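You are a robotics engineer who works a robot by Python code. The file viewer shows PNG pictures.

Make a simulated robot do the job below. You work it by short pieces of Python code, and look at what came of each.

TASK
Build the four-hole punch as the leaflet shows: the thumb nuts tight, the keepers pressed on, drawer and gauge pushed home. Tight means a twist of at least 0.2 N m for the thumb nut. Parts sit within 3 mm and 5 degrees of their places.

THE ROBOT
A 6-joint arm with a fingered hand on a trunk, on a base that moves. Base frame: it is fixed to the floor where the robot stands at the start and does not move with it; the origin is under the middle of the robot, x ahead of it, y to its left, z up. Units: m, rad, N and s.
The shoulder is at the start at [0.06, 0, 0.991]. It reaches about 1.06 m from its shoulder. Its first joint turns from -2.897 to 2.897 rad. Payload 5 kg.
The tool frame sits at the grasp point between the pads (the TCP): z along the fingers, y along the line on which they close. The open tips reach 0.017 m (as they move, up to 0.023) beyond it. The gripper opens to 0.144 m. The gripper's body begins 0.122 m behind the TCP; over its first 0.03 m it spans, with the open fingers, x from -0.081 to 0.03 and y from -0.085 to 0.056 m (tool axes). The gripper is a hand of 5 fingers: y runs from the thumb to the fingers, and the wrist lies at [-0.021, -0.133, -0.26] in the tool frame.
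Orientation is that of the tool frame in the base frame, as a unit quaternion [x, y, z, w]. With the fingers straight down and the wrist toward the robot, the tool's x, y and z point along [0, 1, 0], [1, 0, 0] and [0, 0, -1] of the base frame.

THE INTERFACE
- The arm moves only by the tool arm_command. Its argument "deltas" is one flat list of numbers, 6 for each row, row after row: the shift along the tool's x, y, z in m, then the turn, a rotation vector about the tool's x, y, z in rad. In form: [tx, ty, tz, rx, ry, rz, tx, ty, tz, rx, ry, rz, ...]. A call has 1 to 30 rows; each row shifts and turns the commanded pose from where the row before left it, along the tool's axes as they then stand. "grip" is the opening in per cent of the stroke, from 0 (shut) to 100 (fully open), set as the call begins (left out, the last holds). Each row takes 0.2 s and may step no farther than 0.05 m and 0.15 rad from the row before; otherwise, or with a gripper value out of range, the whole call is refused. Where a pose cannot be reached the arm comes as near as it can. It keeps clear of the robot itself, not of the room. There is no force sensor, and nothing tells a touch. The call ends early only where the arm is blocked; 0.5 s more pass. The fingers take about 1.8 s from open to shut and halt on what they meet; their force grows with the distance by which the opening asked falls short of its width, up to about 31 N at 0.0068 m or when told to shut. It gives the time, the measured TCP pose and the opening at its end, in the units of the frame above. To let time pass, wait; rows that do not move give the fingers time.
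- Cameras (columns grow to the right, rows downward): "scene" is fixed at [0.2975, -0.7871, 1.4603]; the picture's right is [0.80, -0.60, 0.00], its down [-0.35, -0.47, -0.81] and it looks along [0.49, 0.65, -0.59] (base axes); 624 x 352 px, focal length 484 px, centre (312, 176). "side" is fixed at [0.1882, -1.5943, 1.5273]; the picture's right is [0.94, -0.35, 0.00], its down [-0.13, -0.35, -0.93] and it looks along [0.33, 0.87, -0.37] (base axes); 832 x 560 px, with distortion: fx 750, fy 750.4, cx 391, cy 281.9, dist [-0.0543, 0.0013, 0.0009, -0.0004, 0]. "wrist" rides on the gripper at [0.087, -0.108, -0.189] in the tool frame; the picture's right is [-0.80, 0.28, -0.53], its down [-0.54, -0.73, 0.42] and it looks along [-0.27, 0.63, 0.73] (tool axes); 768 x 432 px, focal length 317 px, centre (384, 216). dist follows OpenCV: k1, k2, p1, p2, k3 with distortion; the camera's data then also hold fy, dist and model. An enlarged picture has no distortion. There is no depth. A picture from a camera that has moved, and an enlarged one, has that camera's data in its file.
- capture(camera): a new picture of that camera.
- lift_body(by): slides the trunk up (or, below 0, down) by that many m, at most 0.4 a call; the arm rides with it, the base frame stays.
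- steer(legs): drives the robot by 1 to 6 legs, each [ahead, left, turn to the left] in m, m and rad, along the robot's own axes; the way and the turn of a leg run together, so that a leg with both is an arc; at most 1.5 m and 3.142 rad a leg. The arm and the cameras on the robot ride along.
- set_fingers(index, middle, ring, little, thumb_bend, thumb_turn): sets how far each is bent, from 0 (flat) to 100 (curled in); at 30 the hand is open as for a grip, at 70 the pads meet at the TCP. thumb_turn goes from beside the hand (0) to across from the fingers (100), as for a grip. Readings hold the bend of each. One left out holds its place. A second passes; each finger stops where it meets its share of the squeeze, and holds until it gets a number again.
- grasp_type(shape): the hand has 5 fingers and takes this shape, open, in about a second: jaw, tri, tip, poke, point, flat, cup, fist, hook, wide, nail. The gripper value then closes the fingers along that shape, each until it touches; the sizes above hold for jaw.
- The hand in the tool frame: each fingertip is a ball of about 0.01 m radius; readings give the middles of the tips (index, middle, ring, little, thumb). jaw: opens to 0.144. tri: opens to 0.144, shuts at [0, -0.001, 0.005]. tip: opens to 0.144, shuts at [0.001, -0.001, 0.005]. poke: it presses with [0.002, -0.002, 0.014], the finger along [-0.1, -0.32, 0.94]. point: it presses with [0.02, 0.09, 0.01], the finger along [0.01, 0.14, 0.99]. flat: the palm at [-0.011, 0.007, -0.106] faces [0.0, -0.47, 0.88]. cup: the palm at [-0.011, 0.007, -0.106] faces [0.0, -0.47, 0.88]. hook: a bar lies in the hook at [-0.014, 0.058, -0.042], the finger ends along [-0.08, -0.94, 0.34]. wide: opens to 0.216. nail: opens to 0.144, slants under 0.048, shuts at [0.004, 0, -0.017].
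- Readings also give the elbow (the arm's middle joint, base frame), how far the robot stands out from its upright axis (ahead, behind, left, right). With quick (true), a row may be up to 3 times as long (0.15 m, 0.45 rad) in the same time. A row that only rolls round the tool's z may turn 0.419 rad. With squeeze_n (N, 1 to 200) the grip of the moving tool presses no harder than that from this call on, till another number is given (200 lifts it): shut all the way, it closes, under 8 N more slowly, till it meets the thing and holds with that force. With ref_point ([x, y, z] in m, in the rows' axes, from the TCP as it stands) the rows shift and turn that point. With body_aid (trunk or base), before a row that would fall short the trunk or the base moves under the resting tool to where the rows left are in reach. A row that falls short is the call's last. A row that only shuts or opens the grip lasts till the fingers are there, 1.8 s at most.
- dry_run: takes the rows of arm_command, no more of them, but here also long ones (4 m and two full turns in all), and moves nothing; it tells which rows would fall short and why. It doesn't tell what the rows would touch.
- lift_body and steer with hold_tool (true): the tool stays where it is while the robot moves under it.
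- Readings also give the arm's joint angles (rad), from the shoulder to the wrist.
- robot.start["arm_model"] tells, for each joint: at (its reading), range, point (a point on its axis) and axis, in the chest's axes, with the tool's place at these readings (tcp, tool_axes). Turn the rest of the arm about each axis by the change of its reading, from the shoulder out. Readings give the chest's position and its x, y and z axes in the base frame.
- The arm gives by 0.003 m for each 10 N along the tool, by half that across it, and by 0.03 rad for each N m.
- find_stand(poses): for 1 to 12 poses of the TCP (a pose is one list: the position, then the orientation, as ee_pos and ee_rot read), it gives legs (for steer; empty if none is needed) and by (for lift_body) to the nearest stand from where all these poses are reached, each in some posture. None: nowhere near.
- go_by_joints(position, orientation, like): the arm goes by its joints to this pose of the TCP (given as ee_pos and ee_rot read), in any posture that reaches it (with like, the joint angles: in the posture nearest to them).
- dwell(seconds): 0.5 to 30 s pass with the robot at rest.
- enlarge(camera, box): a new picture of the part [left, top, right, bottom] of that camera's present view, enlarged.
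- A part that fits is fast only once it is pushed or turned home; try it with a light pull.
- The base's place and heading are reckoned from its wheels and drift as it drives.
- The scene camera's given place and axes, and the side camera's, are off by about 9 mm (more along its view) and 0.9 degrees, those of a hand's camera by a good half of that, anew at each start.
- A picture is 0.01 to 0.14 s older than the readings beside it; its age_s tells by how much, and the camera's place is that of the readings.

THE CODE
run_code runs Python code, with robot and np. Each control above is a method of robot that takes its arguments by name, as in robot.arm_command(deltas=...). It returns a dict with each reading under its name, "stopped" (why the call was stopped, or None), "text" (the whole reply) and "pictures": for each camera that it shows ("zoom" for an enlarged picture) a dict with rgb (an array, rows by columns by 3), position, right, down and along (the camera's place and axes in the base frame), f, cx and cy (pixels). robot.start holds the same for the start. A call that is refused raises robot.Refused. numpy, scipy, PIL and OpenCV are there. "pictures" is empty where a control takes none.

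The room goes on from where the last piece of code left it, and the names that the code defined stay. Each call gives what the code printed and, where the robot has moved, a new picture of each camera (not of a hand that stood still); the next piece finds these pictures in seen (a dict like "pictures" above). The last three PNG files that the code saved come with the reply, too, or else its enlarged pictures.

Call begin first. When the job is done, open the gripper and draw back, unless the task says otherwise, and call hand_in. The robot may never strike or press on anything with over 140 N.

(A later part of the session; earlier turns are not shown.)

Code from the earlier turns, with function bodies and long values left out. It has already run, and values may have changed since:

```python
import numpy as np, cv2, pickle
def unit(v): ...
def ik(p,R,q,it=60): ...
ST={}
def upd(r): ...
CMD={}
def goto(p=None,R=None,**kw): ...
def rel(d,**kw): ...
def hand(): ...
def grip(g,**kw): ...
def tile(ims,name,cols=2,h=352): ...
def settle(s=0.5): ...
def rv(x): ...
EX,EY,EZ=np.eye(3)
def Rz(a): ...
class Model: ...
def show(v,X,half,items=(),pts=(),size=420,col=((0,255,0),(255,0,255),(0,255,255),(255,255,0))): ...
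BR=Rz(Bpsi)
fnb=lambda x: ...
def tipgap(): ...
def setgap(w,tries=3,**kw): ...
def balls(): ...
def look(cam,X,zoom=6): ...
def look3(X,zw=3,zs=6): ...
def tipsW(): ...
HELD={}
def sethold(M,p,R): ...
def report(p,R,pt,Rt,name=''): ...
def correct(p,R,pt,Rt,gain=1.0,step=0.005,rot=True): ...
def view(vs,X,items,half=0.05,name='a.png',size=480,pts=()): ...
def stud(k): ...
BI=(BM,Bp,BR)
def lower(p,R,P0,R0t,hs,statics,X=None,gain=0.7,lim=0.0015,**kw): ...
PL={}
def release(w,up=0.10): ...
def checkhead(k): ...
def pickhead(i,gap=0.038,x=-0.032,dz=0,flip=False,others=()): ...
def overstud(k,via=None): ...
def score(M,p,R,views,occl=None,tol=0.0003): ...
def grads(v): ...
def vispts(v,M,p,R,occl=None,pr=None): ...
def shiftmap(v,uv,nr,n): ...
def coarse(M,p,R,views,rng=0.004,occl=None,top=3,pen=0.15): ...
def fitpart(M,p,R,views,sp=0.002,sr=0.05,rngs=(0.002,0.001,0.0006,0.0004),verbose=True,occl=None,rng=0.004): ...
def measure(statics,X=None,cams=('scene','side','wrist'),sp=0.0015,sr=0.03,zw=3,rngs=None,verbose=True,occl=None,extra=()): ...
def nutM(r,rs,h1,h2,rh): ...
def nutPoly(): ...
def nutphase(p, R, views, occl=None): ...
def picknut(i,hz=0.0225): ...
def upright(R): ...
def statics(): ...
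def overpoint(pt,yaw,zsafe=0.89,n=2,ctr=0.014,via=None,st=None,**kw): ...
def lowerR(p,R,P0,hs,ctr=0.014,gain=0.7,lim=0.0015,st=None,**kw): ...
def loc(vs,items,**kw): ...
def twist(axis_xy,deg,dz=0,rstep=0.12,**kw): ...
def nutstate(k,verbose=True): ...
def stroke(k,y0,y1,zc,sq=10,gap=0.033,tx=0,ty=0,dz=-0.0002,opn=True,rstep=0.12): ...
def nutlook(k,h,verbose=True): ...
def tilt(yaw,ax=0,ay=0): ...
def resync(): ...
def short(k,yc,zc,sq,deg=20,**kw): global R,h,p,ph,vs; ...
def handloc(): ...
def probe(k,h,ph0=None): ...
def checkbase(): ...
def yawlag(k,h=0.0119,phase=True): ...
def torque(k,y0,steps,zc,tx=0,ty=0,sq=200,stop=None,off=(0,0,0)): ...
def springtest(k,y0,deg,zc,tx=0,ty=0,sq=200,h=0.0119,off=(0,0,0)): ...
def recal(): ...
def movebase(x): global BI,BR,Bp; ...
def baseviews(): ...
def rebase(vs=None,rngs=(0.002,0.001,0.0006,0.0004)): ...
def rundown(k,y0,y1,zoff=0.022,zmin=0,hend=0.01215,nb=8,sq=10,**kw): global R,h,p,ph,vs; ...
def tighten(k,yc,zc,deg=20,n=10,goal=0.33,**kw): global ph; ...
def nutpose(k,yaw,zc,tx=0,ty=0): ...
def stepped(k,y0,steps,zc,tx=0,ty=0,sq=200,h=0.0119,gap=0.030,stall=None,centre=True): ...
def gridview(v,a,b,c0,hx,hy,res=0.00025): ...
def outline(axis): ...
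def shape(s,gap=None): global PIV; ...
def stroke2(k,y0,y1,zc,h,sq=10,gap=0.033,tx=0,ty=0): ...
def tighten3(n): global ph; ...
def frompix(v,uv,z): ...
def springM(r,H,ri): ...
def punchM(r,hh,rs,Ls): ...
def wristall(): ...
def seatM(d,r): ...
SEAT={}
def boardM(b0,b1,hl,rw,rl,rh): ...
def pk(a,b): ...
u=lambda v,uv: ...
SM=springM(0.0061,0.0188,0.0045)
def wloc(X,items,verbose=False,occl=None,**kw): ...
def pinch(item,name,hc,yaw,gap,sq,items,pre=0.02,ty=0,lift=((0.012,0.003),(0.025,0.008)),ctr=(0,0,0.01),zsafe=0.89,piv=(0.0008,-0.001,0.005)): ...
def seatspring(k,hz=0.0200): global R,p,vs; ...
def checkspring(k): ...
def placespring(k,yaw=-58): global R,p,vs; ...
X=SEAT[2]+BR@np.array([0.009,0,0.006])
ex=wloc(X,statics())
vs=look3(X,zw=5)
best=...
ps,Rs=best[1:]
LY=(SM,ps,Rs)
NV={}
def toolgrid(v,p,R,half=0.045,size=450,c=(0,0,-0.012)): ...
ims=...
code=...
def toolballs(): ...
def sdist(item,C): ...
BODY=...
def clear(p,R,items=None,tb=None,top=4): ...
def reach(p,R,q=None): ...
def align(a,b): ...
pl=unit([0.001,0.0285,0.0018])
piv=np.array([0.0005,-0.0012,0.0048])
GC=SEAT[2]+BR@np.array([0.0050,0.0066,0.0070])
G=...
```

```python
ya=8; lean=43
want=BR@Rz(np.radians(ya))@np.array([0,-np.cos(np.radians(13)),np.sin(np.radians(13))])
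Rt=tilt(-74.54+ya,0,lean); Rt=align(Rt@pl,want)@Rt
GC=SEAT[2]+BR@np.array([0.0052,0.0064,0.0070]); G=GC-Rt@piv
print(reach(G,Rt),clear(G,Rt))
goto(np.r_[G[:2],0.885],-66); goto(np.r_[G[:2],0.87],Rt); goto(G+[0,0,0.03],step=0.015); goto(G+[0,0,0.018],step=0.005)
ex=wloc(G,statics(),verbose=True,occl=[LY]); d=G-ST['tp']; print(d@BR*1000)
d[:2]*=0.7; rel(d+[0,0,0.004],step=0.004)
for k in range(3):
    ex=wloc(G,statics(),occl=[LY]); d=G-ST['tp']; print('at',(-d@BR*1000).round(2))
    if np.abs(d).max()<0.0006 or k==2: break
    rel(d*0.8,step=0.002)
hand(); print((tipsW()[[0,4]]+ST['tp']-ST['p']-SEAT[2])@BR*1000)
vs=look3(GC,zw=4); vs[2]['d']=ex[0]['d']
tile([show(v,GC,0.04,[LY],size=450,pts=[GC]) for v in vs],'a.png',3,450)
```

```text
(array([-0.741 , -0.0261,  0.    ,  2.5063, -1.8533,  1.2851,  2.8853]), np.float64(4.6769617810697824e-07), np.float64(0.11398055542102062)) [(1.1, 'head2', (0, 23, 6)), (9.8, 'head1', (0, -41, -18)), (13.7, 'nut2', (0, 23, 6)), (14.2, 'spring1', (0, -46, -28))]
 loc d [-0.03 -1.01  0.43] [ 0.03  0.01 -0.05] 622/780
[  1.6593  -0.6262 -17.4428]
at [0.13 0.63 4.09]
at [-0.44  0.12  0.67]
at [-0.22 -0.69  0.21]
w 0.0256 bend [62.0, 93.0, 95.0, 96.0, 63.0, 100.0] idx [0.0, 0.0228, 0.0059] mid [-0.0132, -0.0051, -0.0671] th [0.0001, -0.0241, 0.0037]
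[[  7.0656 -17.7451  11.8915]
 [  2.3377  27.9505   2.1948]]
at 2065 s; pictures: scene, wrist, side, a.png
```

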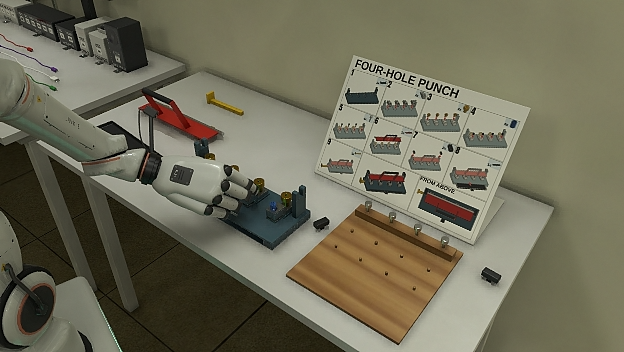

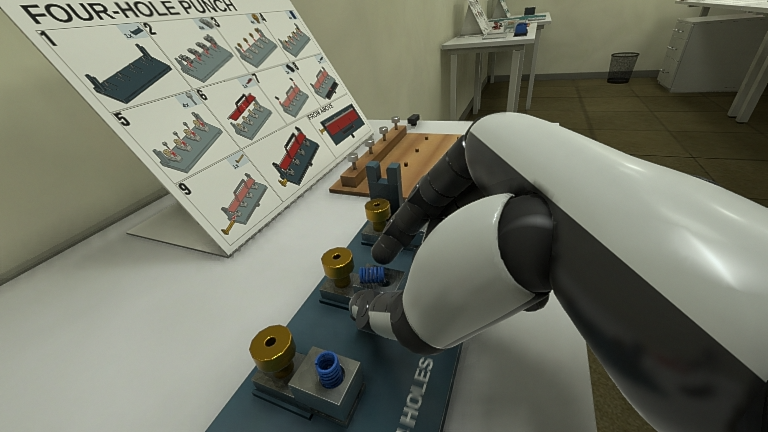

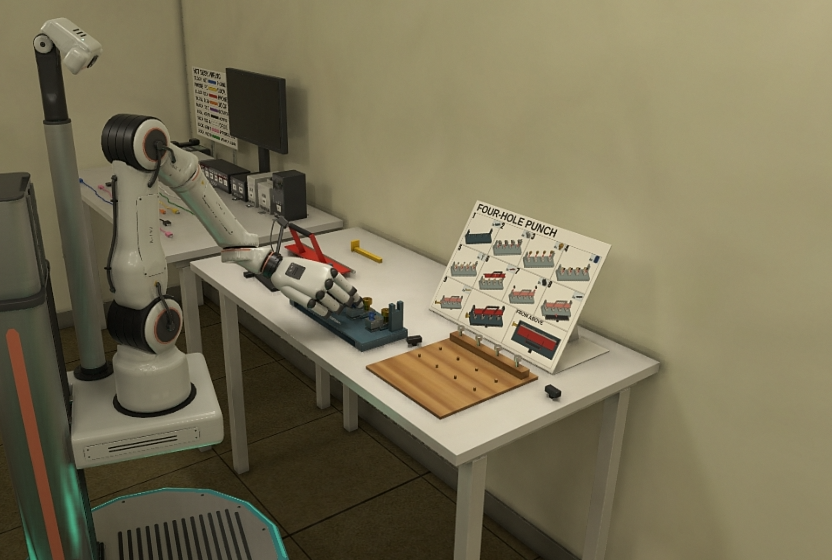

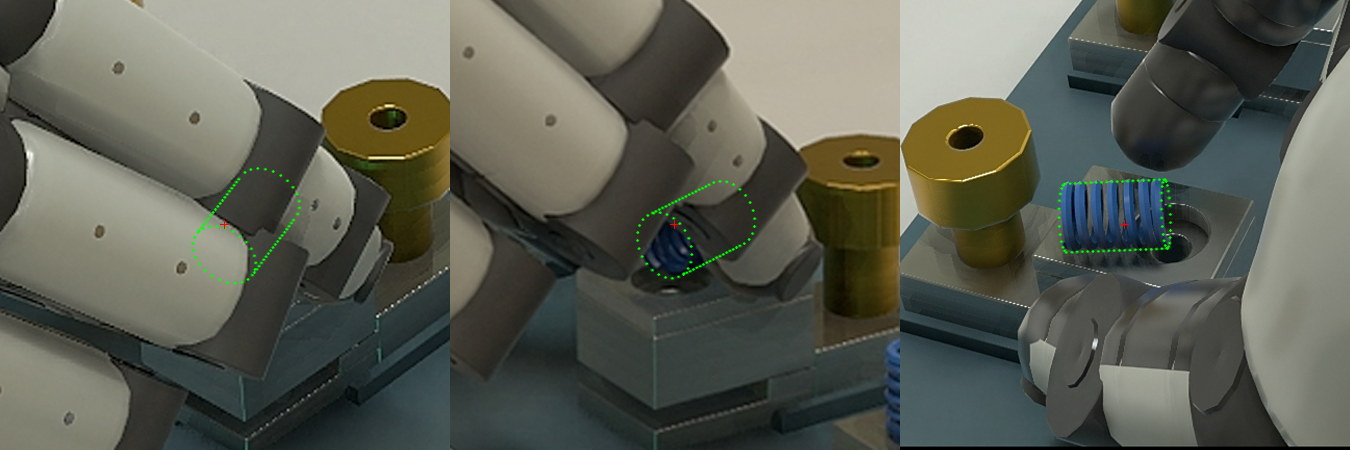

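```python
rel(BR@np.array([0.0008,0.0012,0.0003]),step=0.002)
ims=[]
for w in (0.018,0.014):
    grip(w/0.144*100,squeeze_n=3); ex=wloc(G,statics(),occl=[LY]); hand(); print((tipsW()[[0,4]]+ST['tp']-ST['p']-SEAT[2])@BR*1000)
    v=look('wrist',GC,6); v['d']=ex[0]['d']; ims.append(show(v,GC,0.025,[LY],size=600,pts=[GC]))
tile(ims,'a.png',2,600)
```

```text
w 0.0206 bend [66.0, 97.0, 98.0, 99.0, 65.0, 100.0] idx [0.0009, 0.0174, 0.0053] mid [-0.013, -0.0049, -0.0744] th [-0.0001, -0.0163, 0.0031]
[[  7.5333 -10.3142  12.1302]
 [  2.9456  22.3612   4.8635]]
w 0.0206 bend [66.0, 97.0, 99.0, 99.0, 65.0, 100.0] idx [0.0009, 0.0174, 0.0053] mid [-0.0115, -0.0052, -0.0757] th [-0.0001, -0.0163, 0.0031]
[[  7.5321 -10.3019  12.1292]
 [  2.9443  22.3734   4.8625]]
at 2068 s; pictures: scene, wrist, side, a.png
```

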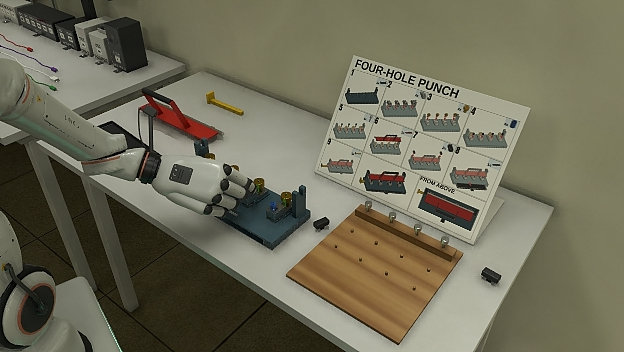

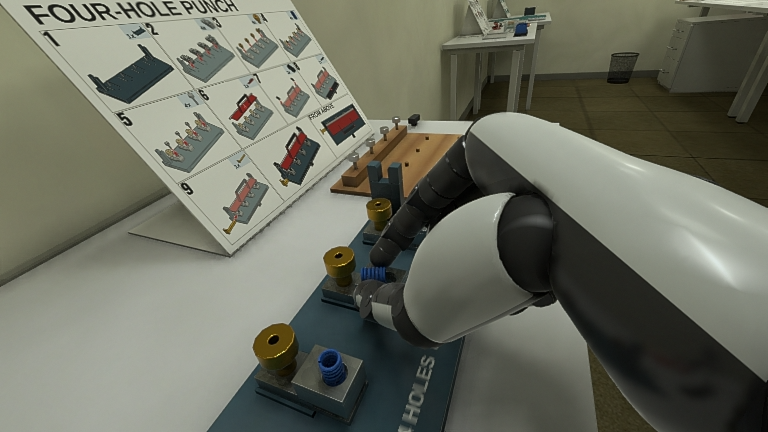

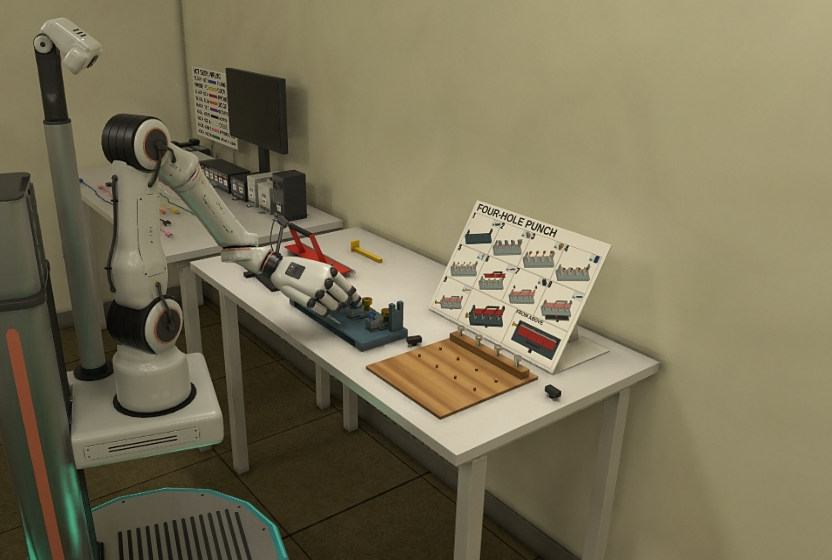

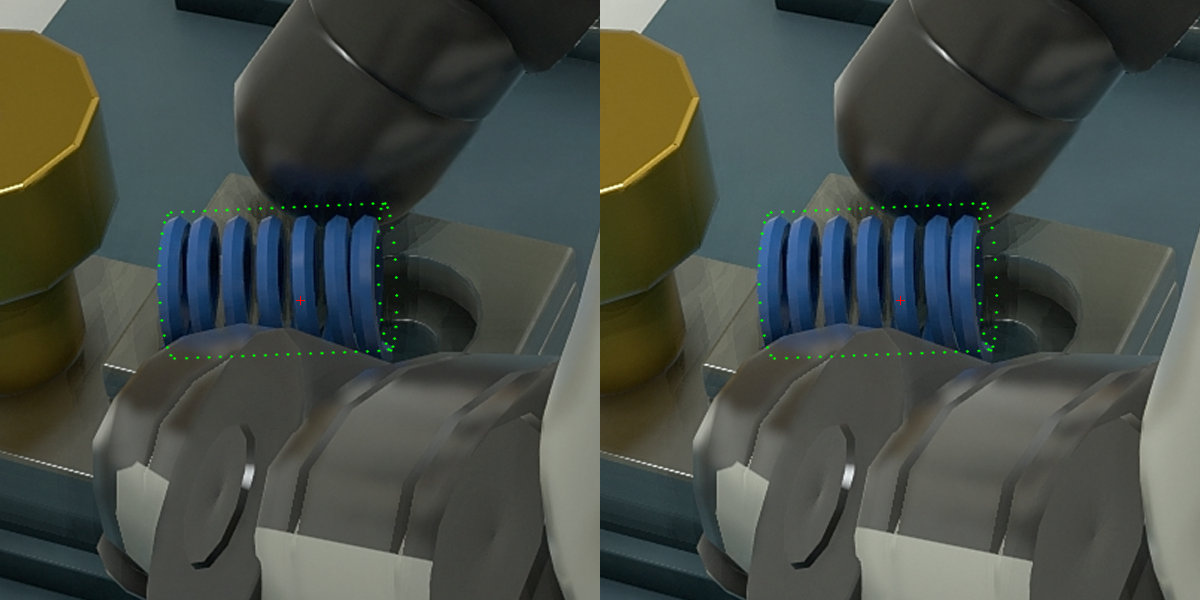

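```python
rel(BR@np.array([0.0005,0.0017,-0.0013]),step=0.001)
ims=[]
ex=wloc(G,statics(),occl=[LY]); hand(); T=(tipsW()[[0,4]]+ST['tp']-ST['p']-SEAT[2])@BR*1000; print(T)
v=look('wrist',GC,6); v['d']=ex[0]['d']; ims.append(show(v,GC,0.025,[LY],size=600,pts=[GC]))
if abs(T[:,2].mean()-6.8)<1.0 and T[:,1].mean()>6.8:
    grip(0,squeeze_n=4); ex=wloc(G,statics(),occl=[LY]); hand(); print((tipsW()[[0,4]]+ST['tp']-ST['p']-SEAT[2])@BR*1000)
    v=look('wrist',GC,6); v['d']=ex[0]['d']; ims.append(show(v,GC,0.025,[LY],size=600,pts=[GC]))
tile(ims,'a.png',2,600)
```

```text
w 0.0197 bend [65.0, 97.0, 99.0, 99.0, 65.0, 100.0] idx [0.0008, 0.0193, 0.0048] mid [-0.0115, -0.0052, -0.0757] th [-0.0001, -0.0163, 0.0031]
[[  8.4133 -11.0562  11.5298]
 [  4.1198  23.4196   3.5271]]
at 2070 s; pictures: scene, wrist, side, a.png
```

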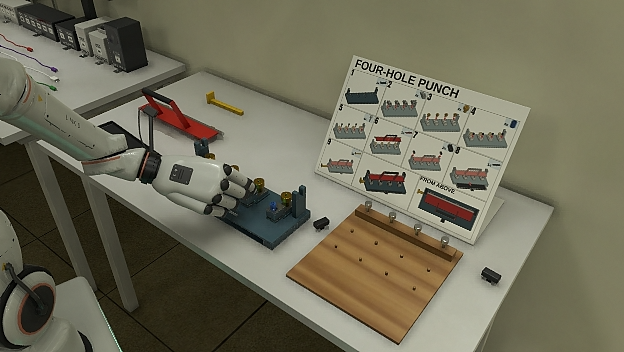

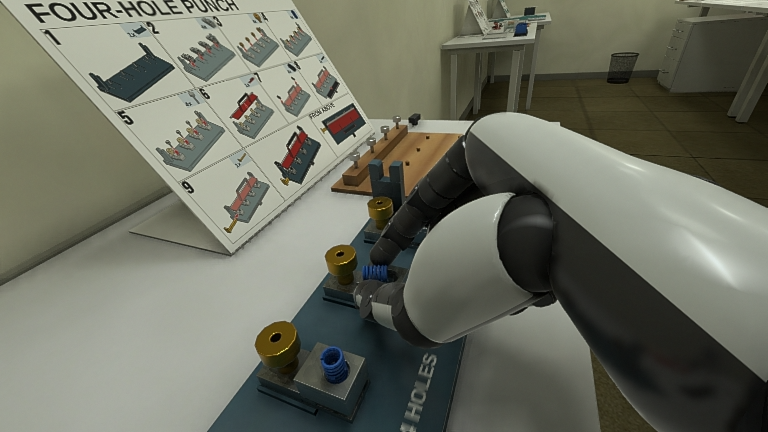

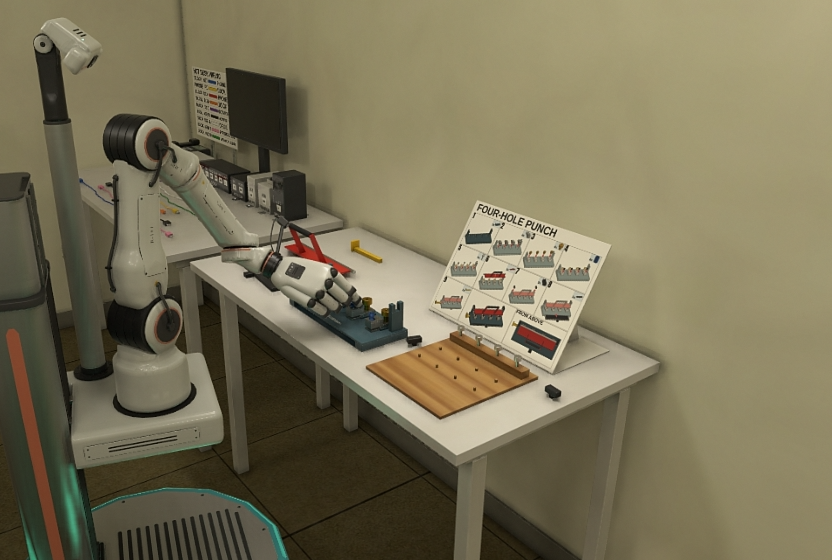

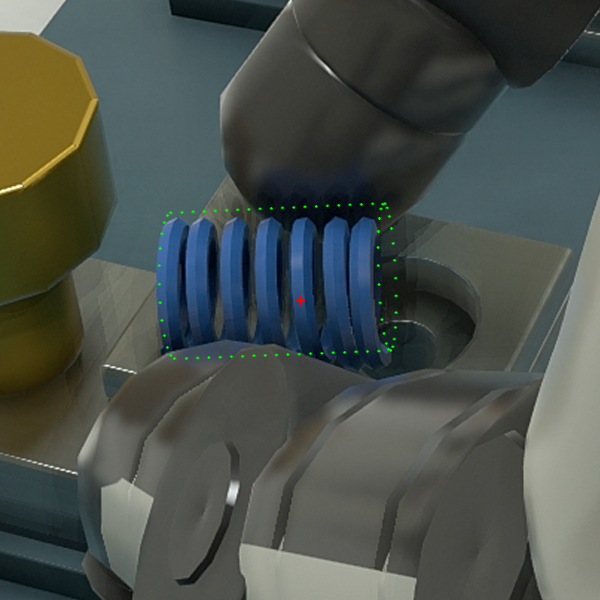

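```python
rel(BR@np.array([-0.0003,0.0003,-0.0006]),step=0.001)
grip(0,squeeze_n=4); ex=wloc(G,statics(),occl=[LY]); hand(); print((tipsW()[[0,4]]+ST['tp']-ST['p']-SEAT[2])@BR*1000)
vs=look3(GC,zw=6); vs[2]['d']=ex[0]['d']
tile([show(v,GC,0.025,[LY],size=600,pts=[GC]) for v in vs[1:]],'a.png',2,600)
```

```text
w 0.0193 bend [64.0, 98.0, 100.0, 100.0, 66.0, 100.0] idx [0.0008, 0.0195, 0.0056] mid [-0.0129, -0.0044, -0.0774] th [-0.0005, -0.0158, 0.0039]
[[  8.4859 -10.7046  10.4989]
 [  3.933   23.3933   2.2967]]
at 2072 s; pictures: scene, wrist, side, a.png
```

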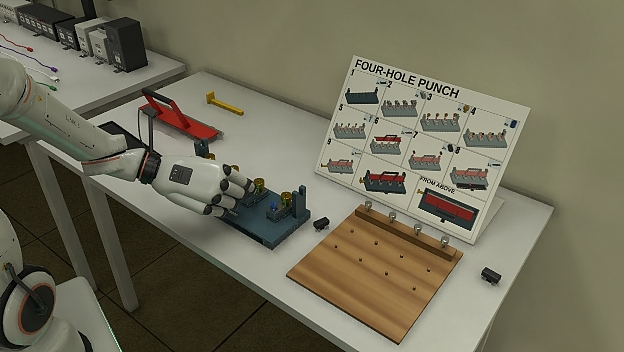

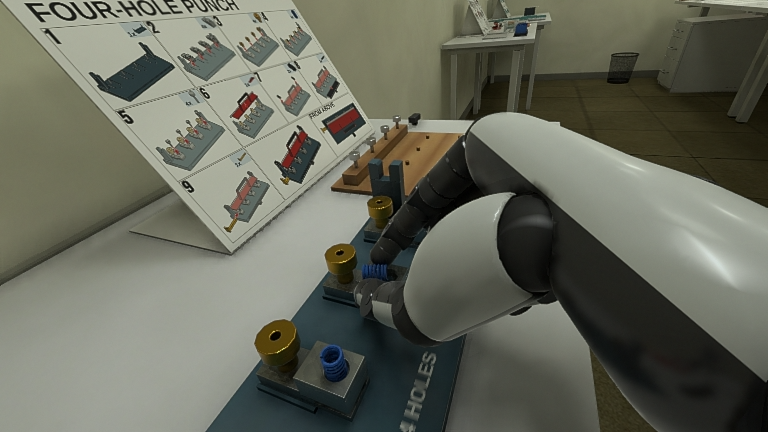

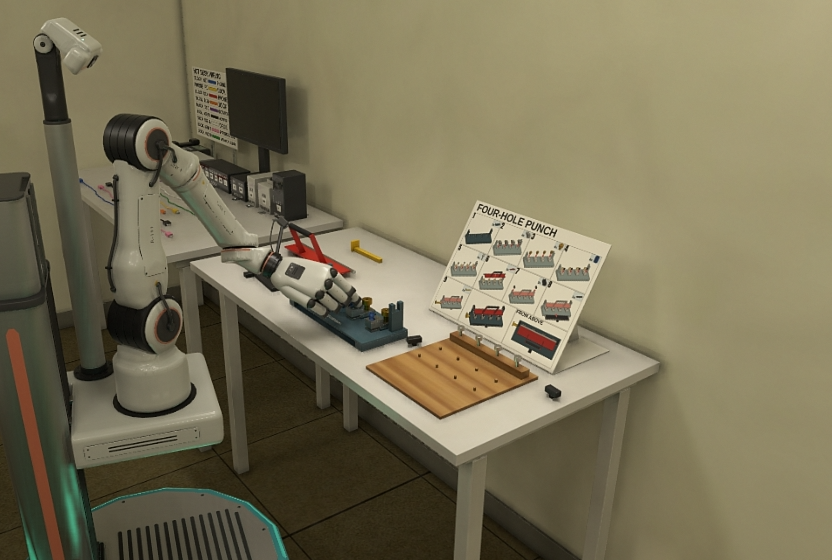

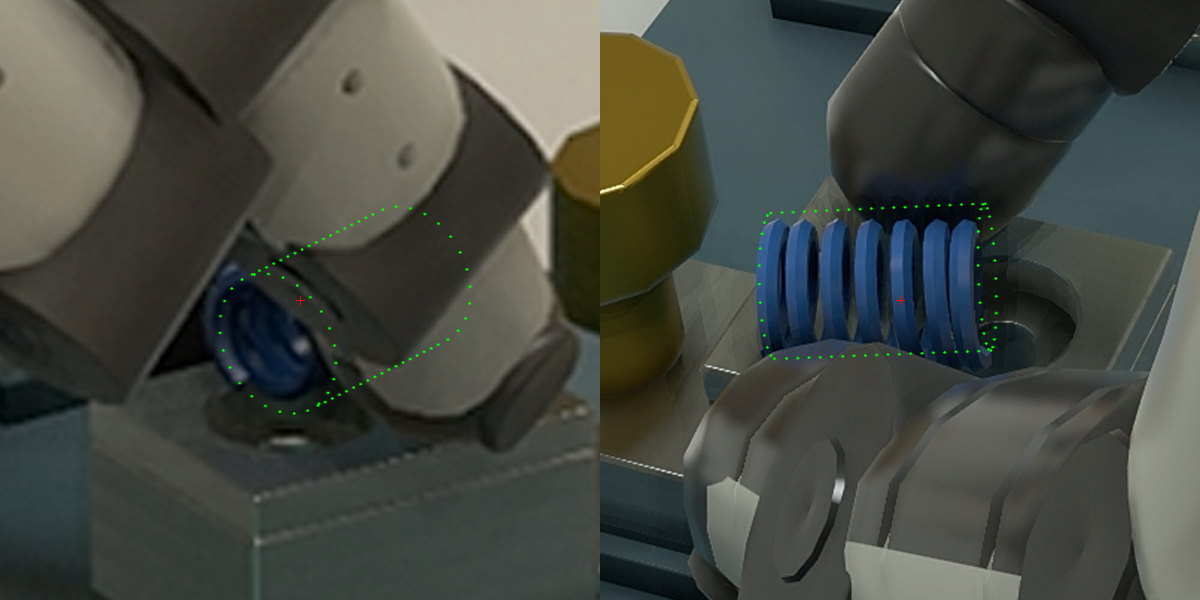

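```python
ims=[]
for k in range(2):
    rel(BR@np.array([0,0.0002,0.0011]),step=0.0006); settle(0.8)
    ex=wloc(G,statics(),occl=[LY]); hand(); print((tipsW()[[0,4]]+ST['tp']-ST['p']-SEAT[2])@BR*1000)
    vs=look3(GC,zw=6); vs[2]['d']=ex[0]['d']; ims+=[show(v,GC,0.025,[LY],size=500,pts=[GC]) for v in vs[1:]]
    if tipgap()<0.012: break
tile(ims,'a.png',2,500)
```

```text
w 0.0193 bend [64.0, 98.0, 100.0, 100.0, 66.0, 100.0] idx [0.0008, 0.0195, 0.0056] mid [-0.0129, -0.0044, -0.0774] th [-0.0005, -0.0158, 0.0039]
[[  8.8509 -10.6005  10.9223]
 [  4.298   23.4973   2.72  ]]
w 0.0196 bend [64.0, 98.0, 100.0, 100.0, 66.0, 100.0] idx [0.0008, 0.0195, 0.0056] mid [-0.0129, -0.0044, -0.0774] th [-0.0005, -0.0158, 0.0039]
[[  8.4798 -10.3051  11.7786]
 [  3.9269  23.7928   3.5763]]
at 2081 s; pictures: scene, wrist, side, a.png
```

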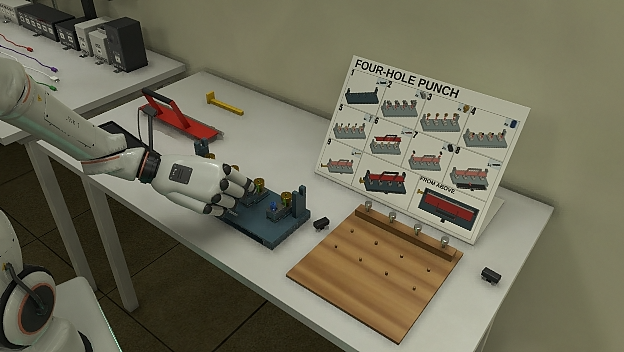

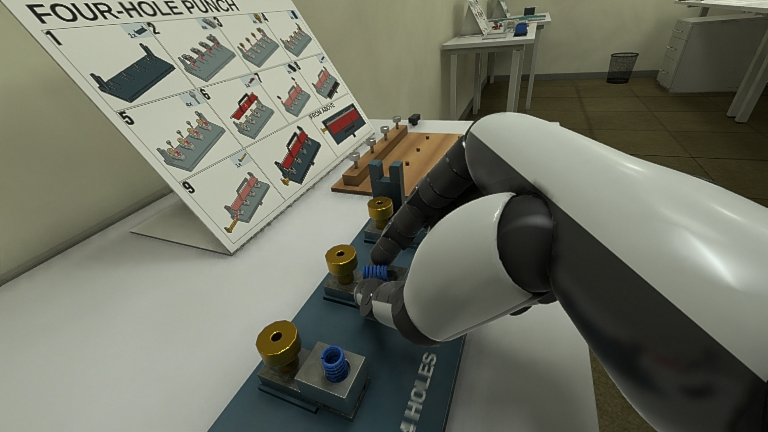

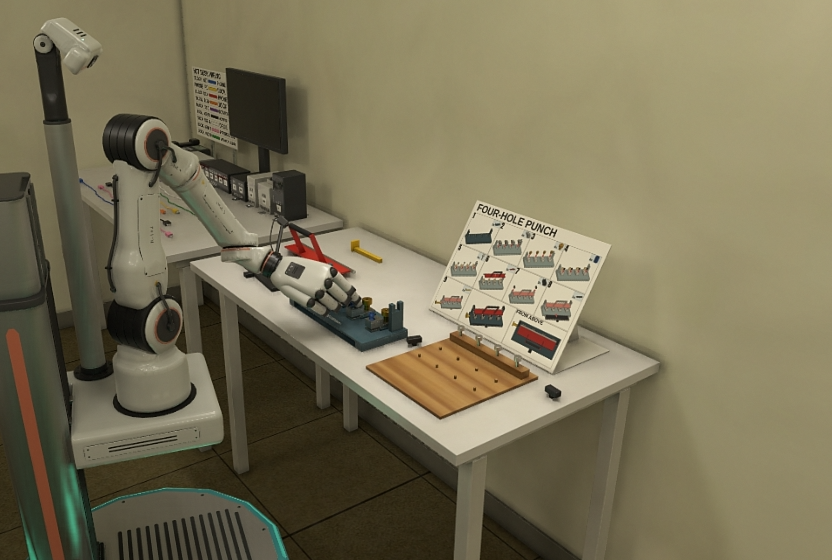

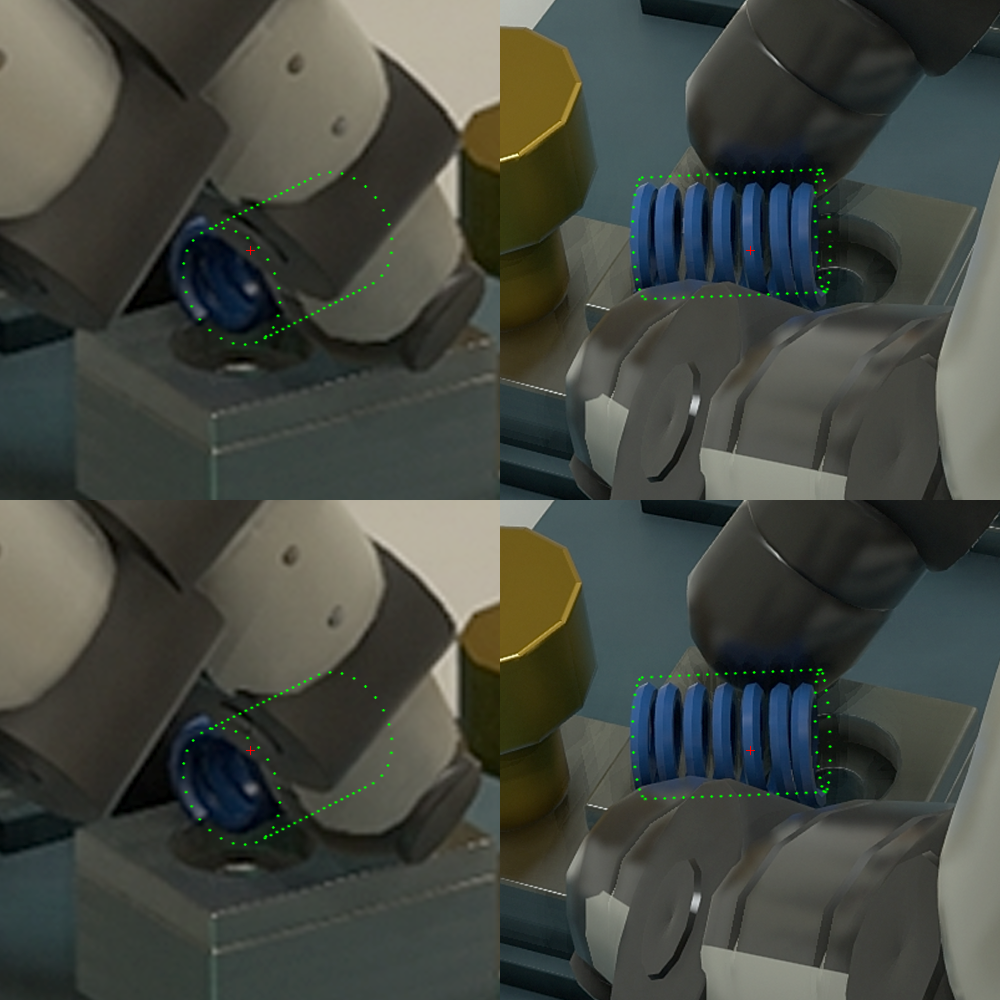

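```python
ims=[]
for k in range(3):
    rel(BR@np.array([-0.0003,0.0011,0.0]),step=0.0006); settle(0.8)
    ex=wloc(G,statics(),occl=[LY]); hand(); print((tipsW()[[0,4]]+ST['tp']-ST['p']-SEAT[2])@BR*1000)
    vs=look3(GC,zw=6); vs[2]['d']=ex[0]['d']; ims+=[show(v,GC,0.025,[LY],size=420,pts=[GC]) for v in vs[1:]]
    if tipgap()<0.0115: break
tile(ims[0::2]+ims[1::2],'a.png',len(ims)//2,420)
```

```text
w 0.0197 bend [64.0, 98.0, 100.0, 100.0, 66.0, 100.0] idx [0.0008, 0.0195, 0.0056] mid [-0.0129, -0.0044, -0.0774] th [-0.0005, -0.0158, 0.0039]
[[ 8.263  -9.5285 12.2041]
 [ 3.7101 24.5694  4.0018]]
w 0.0197 bend [63.0, 98.0, 100.0, 100.0, 66.0, 100.0] idx [-0.0003, 0.0207, 0.0056] mid [-0.0129, -0.0044, -0.0774] th [-0.0005, -0.0158, 0.0039]
[[ 7.3672 -9.9712 12.1792]
 [ 3.5679 25.5416  4.4602]]
w 0.0081 bend [66.0, 98.0, 100.0, 100.0, 68.0, 100.0] idx [0.0023, 0.0145, 0.0062] mid [-0.0121, -0.004, -0.0782] th [-0.0004, -0.0146, 0.0041]
[[ 7.7252 -1.5258 13.0054]
 [ 2.4085 26.3175  5.5894]]
at 2094 s; pictures: scene, wrist, side, a.png
```

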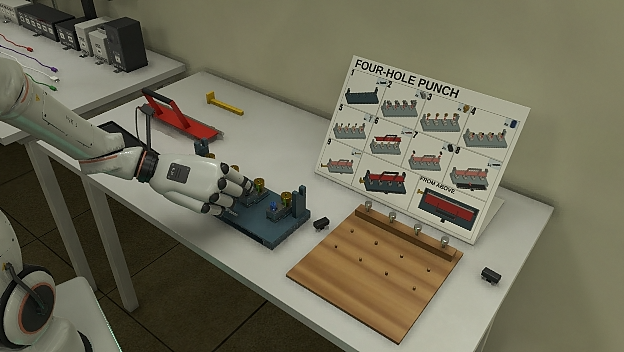

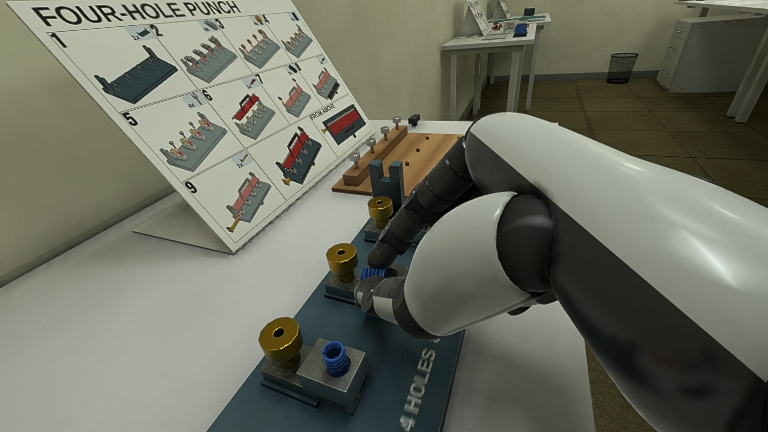

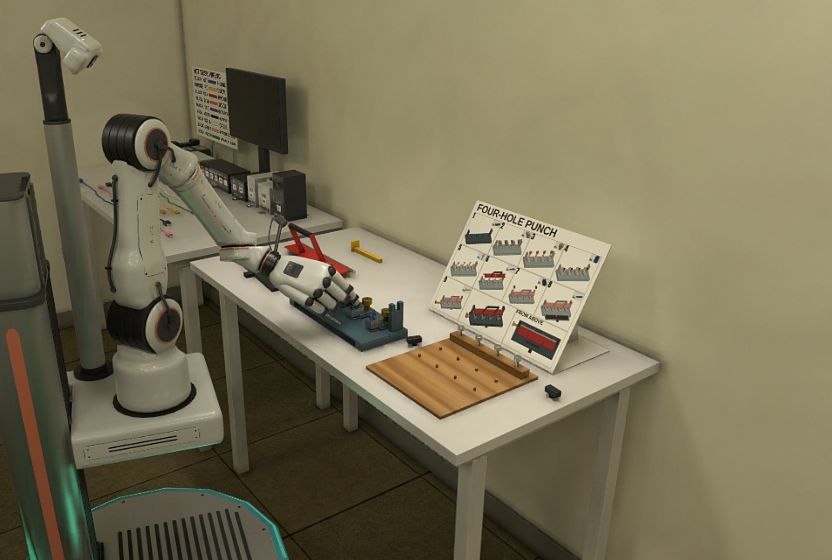

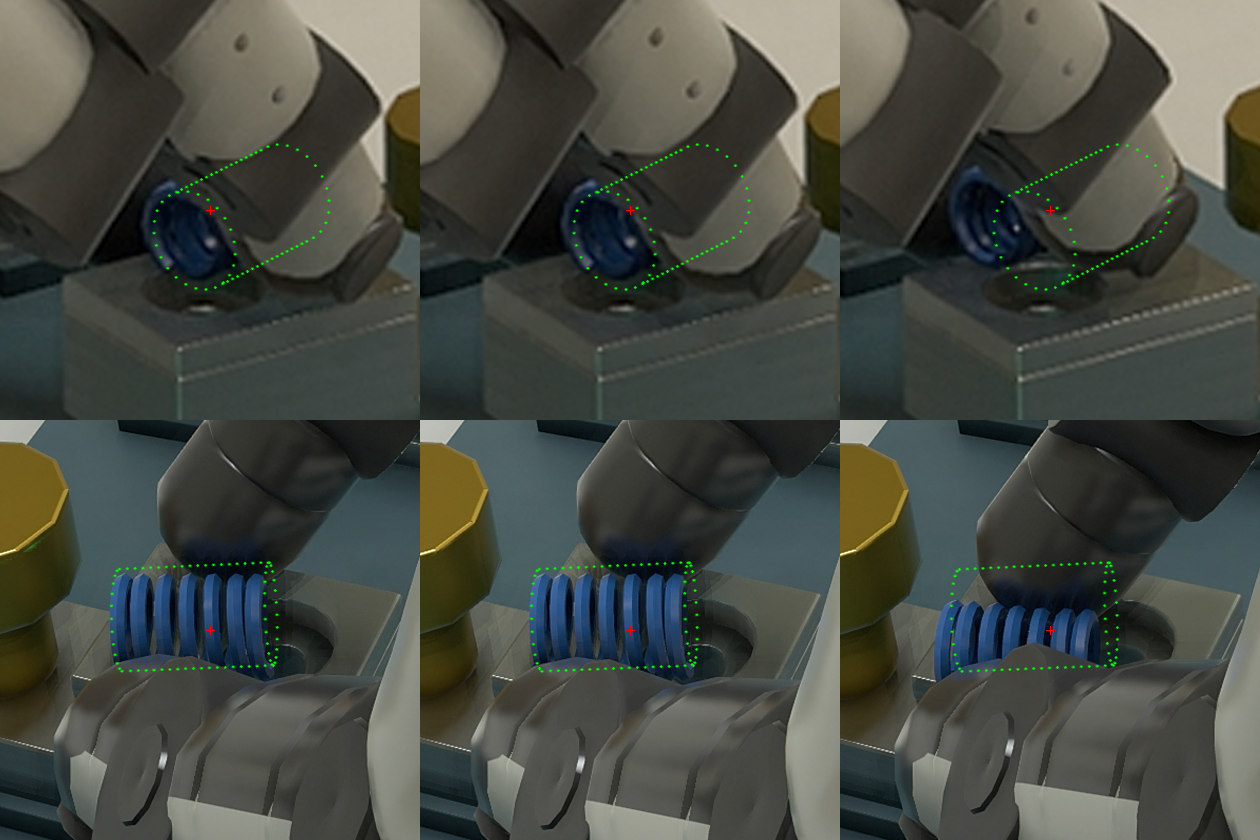

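```python
ex=wloc(G,statics(),occl=[LY]); X=SEAT[2]+BR@np.array([0.008,0.011,0.006]); vs=look3(X,zw=6); vs[2]['d']=ex[0]['d']
for v in vs: v['balls']=[]
T=tipsW()[[0,4]]+ST['tp']-ST['p']
R_=BR@Rz(np.radians(14))@rv([0,np.pi/2,0]); p_=SEAT[2]+BR@np.array([0.0,0.0085,0.0061])
hand()
tile([show(v,X,0.02,[],size=450) for v in vs]+[show(v,X,0.02,[(SM,p_,R_),PL['head2']],size=450,pts=T) for v in vs],'a.png',3,450)
```

```text
w 0.0081 bend [66.0, 98.0, 100.0, 100.0, 68.0, 100.0] idx [0.0023, 0.0145, 0.0062] mid [-0.0121, -0.004, -0.0782] th [-0.0004, -0.0146, 0.0041]
at 2095 s; pictures: scene, wrist, side, a.png
```

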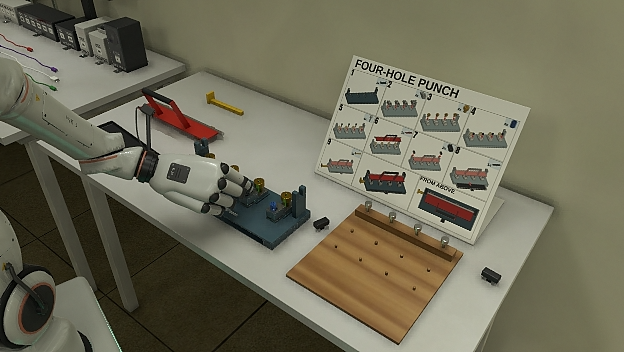

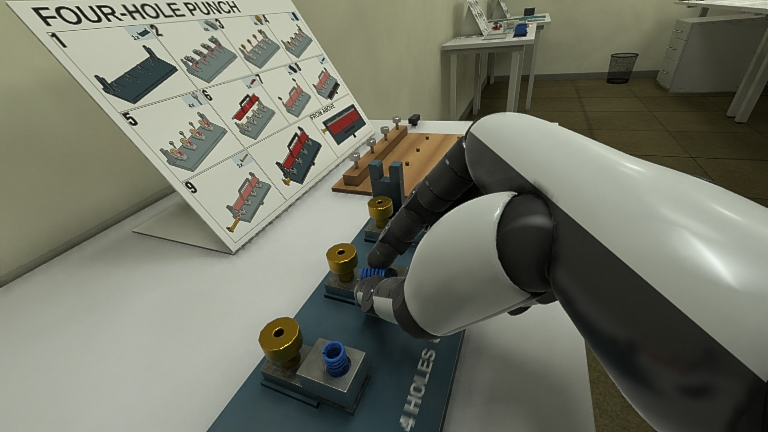

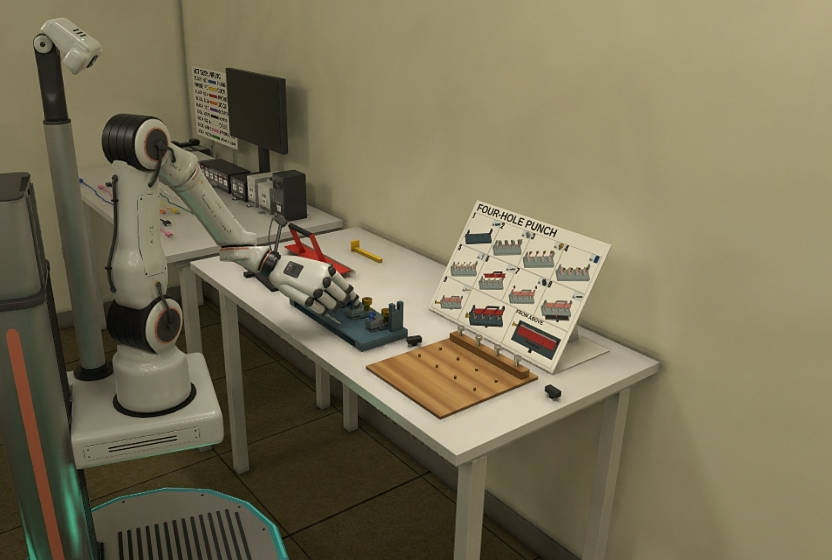

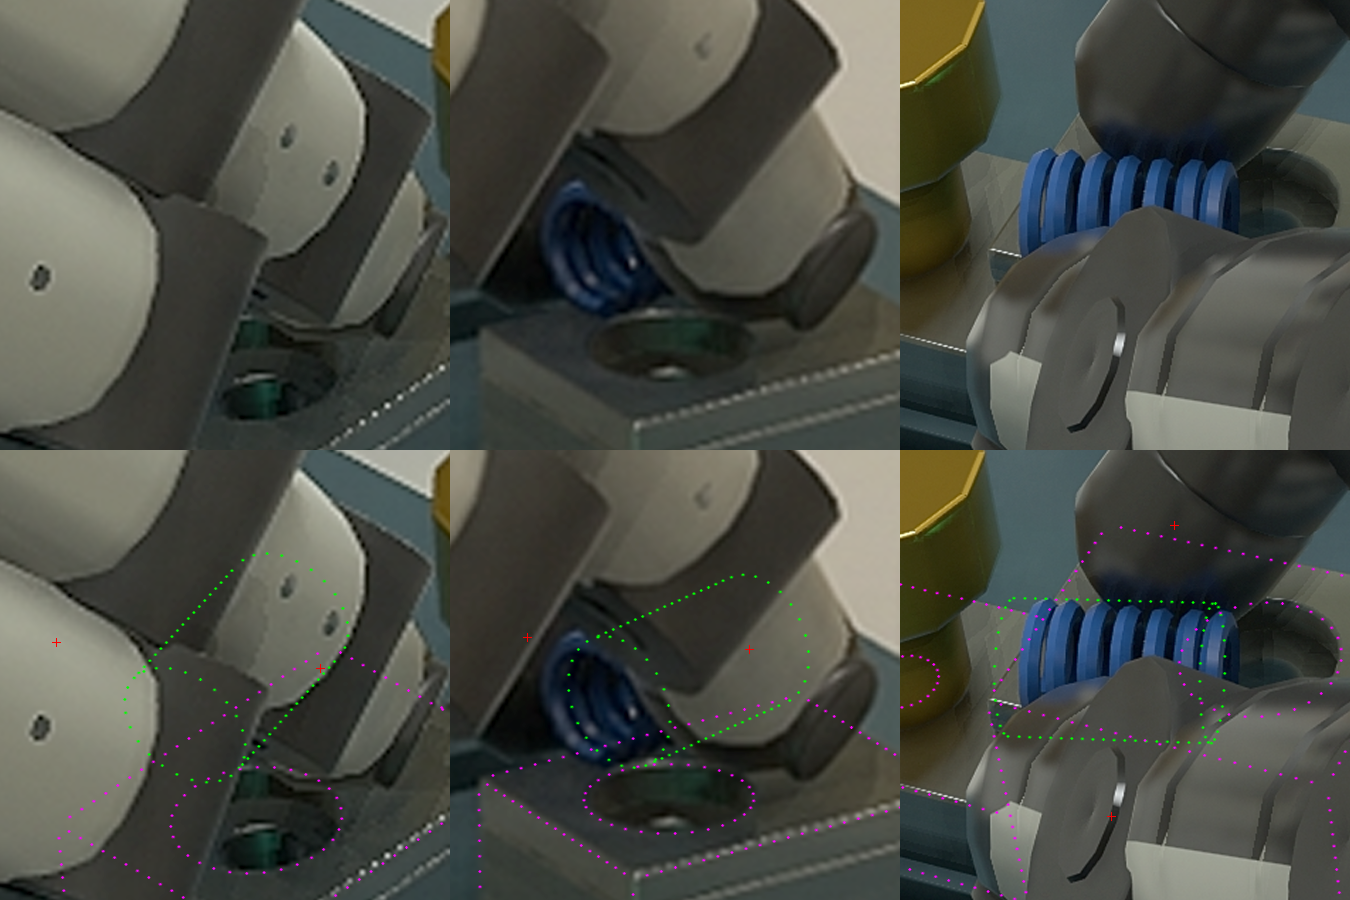

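```python
ims=[]; 
def wtool(half=0.02,size=420,c=(0,0,0.005)):
    X_=ST['p']+ST['R']@np.array(c); v=look('wrist',X_,6); return show(v,X_,half,[],size=size)
ims.append(wtool())
rel(BR@np.array([0,-0.003,0.0006]),step=0.001); settle(); hand(); ims.append(wtool())
if ST['r']['gripper_width']>0.005:
    rel([0,0,0.002],step=0.001); settle(); hand(); ims.append(wtool())
    settle(3); hand(); ims.append(wtool())
ex=wloc(G,statics(),occl=[LY]);print((tipsW()[[0,4]]+ST['tp']-ST['p']-SEAT[2])@BR*1000)
ims.append(show(look('side',X,6),X,0.02,[],size=420))
tile(ims,'a.png',3,420)
```

```text
w 0.0073 bend [66.0, 98.0, 100.0, 100.0, 69.0, 100.0] idx [0.0013, 0.0153, 0.0054] mid [-0.0121, -0.004, -0.0782] th [0.0008, -0.0141, 0.004]
w 0.0092 bend [66.0, 97.0, 99.0, 100.0, 68.0, 100.0] idx [0.0011, 0.0153, 0.0058] mid [-0.0119, -0.0051, -0.0761] th [0.0008, -0.0141, 0.004]
w 0.0092 bend [66.0, 97.0, 99.0, 100.0, 68.0, 100.0] idx [0.0011, 0.0153, 0.0058] mid [-0.0119, -0.0051, -0.0761] th [0.0008, -0.0141, 0.004]
[[ 7.3104 -5.0687 14.264 ]
 [ 2.9344 23.6495  8.0535]]
at 2101 s; pictures: scene, wrist, side, a.png
```

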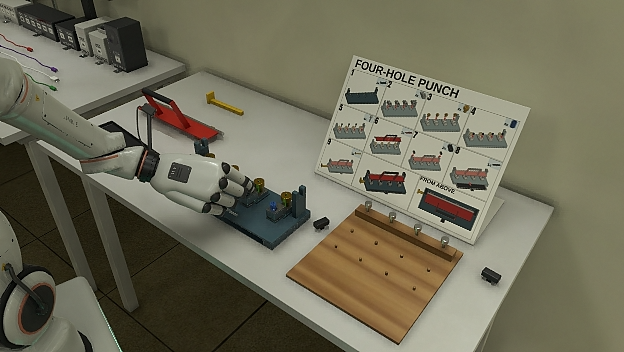

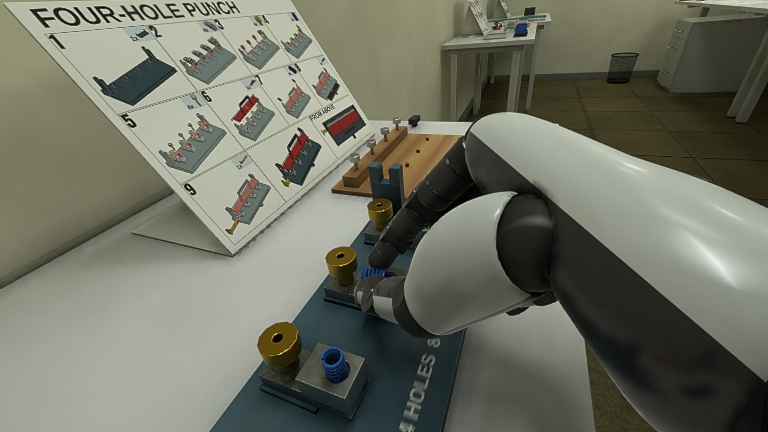

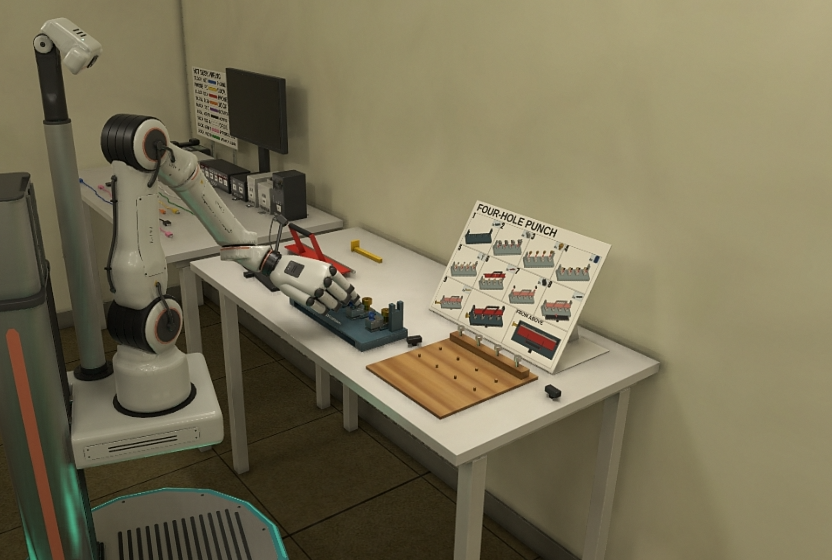

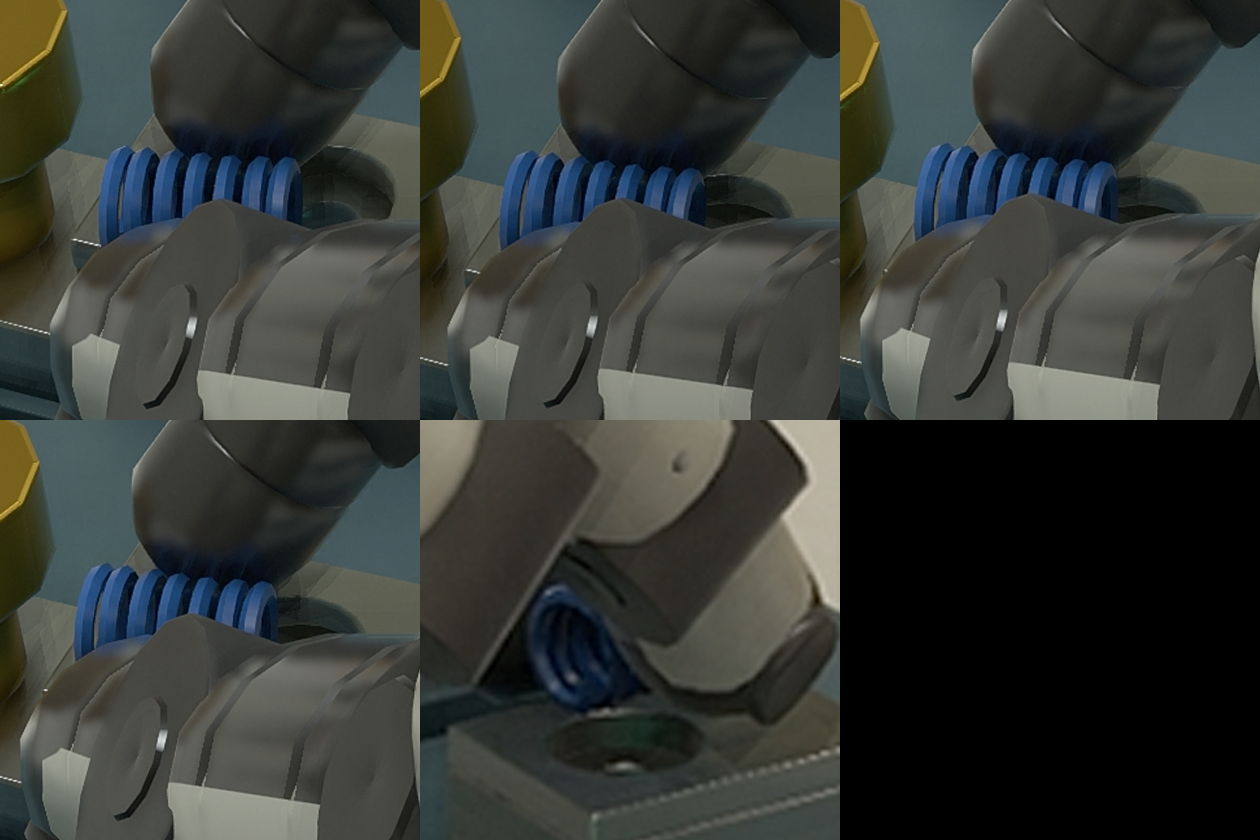

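```python
R_=BR@Rz(np.radians(6))@rv([0,-np.pi/2,0]); p_=SEAT[2]+BR@np.array([-0.002,0.0067,0.0083])-R_[:,2]*0.02
sethold(SM,p_,R_); print(HELD['p']*1000,HELD['R'][:,2])
rel([0,0,0.004],step=0.001); settle(); hand(); assert ST['r']['gripper_width']>0.005
rel([0,0,0.022],step=0.003); settle(); hand(); assert ST['r']['gripper_width']>0.005
ims=[wtool()]
# target: spring upright, hand leaning to +x
Rn=tilt(-48,0,-47); Rn=align(Rn@HELD['R'][:,2],EZ)@Rn
tp=SEAT[2]+[0,0,0.016]-Rn@HELD['p']; print(reach(tp,Rn),clear(tp,Rn),clear(tp-[0,0,0.02],Rn))
Rm=tilt(-58,0,0); tm=SEAT[2]+BR@np.array([0,0,0.040]); print(clear(tm,Rm))
goto(tm,Rm,rstep=0.05,step=0.004); settle(); hand(); ims.append(wtool())
assert ST['r']['gripper_width']>0.005
goto(tp,Rn,rstep=0.05,step=0.004); settle(); hand()
vs,p,R=measure(statics(),X=SEAT[2]+[0,0,0.02],sp=0.002,sr=0.12); report(p,R,SEAT[2],upright(R)); print(HELD['p']*1000)
tile(ims+[show(v,SEAT[2]+[0,0,0.022],0.028,[(SM,p,R)],size=420) for v in vs],'a.png',3,420)
```

```text
[ 7.5113  1.1909 15.7526] [-0.7202  0.0322 -0.693 ]
w 0.0094 bend [66.0, 97.0, 99.0, 100.0, 68.0, 100.0] idx [0.0011, 0.0153, 0.0058] mid [-0.0123, -0.0049, -0.0749] th [0.0001, -0.0143, 0.0035]
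w 0.0093 bend [66.0, 97.0, 99.0, 100.0, 68.0, 100.0] idx [0.0011, 0.0153, 0.0058] mid [-0.0123, -0.0049, -0.0749] th [0.0005, -0.0132, 0.0042]
(array([-0.577 ,  0.5715,  0.    ,  1.4437, -1.5791,  2.2094,  0.4706]), np.float64(1.2799024035672533e-07), np.float64(0.09066854582347213)) [(13.9, 'nut2', (1, 19, 2)), (16.5, 'head2', (1, 15, 6)), (30.2, 'spring1', (0, -37, -28)), (31.0, 'base', (1, 19, 2))] [(-3.5, 'head2', (1, 15, 6)), (1.4, 'nut2', (1, 29, -9)), (14.1, 'spring1', (0, -43, -38)), (17.1, 'base', (1, 26, -5))]
[(21.7, 'nut2', (1, 15, 6)), (22.8, 'head2', (1, 15, 6)), (38.6, 'base', (1, 15, 6)), (45.5, 'spring3', (1, 29, -9))]
w 0.0093 bend [66.0, 97.0, 99.0, 100.0, 68.0, 100.0] idx [0.0011, 0.0153, 0.0058] mid [-0.0123, -0.0049, -0.0749] th [0.0005, -0.0132, 0.0042]
w 0.0093 bend [66.0, 97.0, 99.0, 100.0, 68.0, 100.0] idx [0.0011, 0.0153, 0.0058] mid [-0.0123, -0.0049, -0.0749] th [0.0005, -0.0132, 0.0042]
 loc d [-0.63 -1.12  0.37] [ 0.08 -0.12 -0.06] 1890/2240
 fit 137/217
 off (back,left,up) mm [-1.72  2.12 15.92] deg [ 6.26 -0.93 -0.  ]
[ 7.1959  0.0538 15.3529]
at 2115 s; pictures: scene, wrist, side, a.png
```

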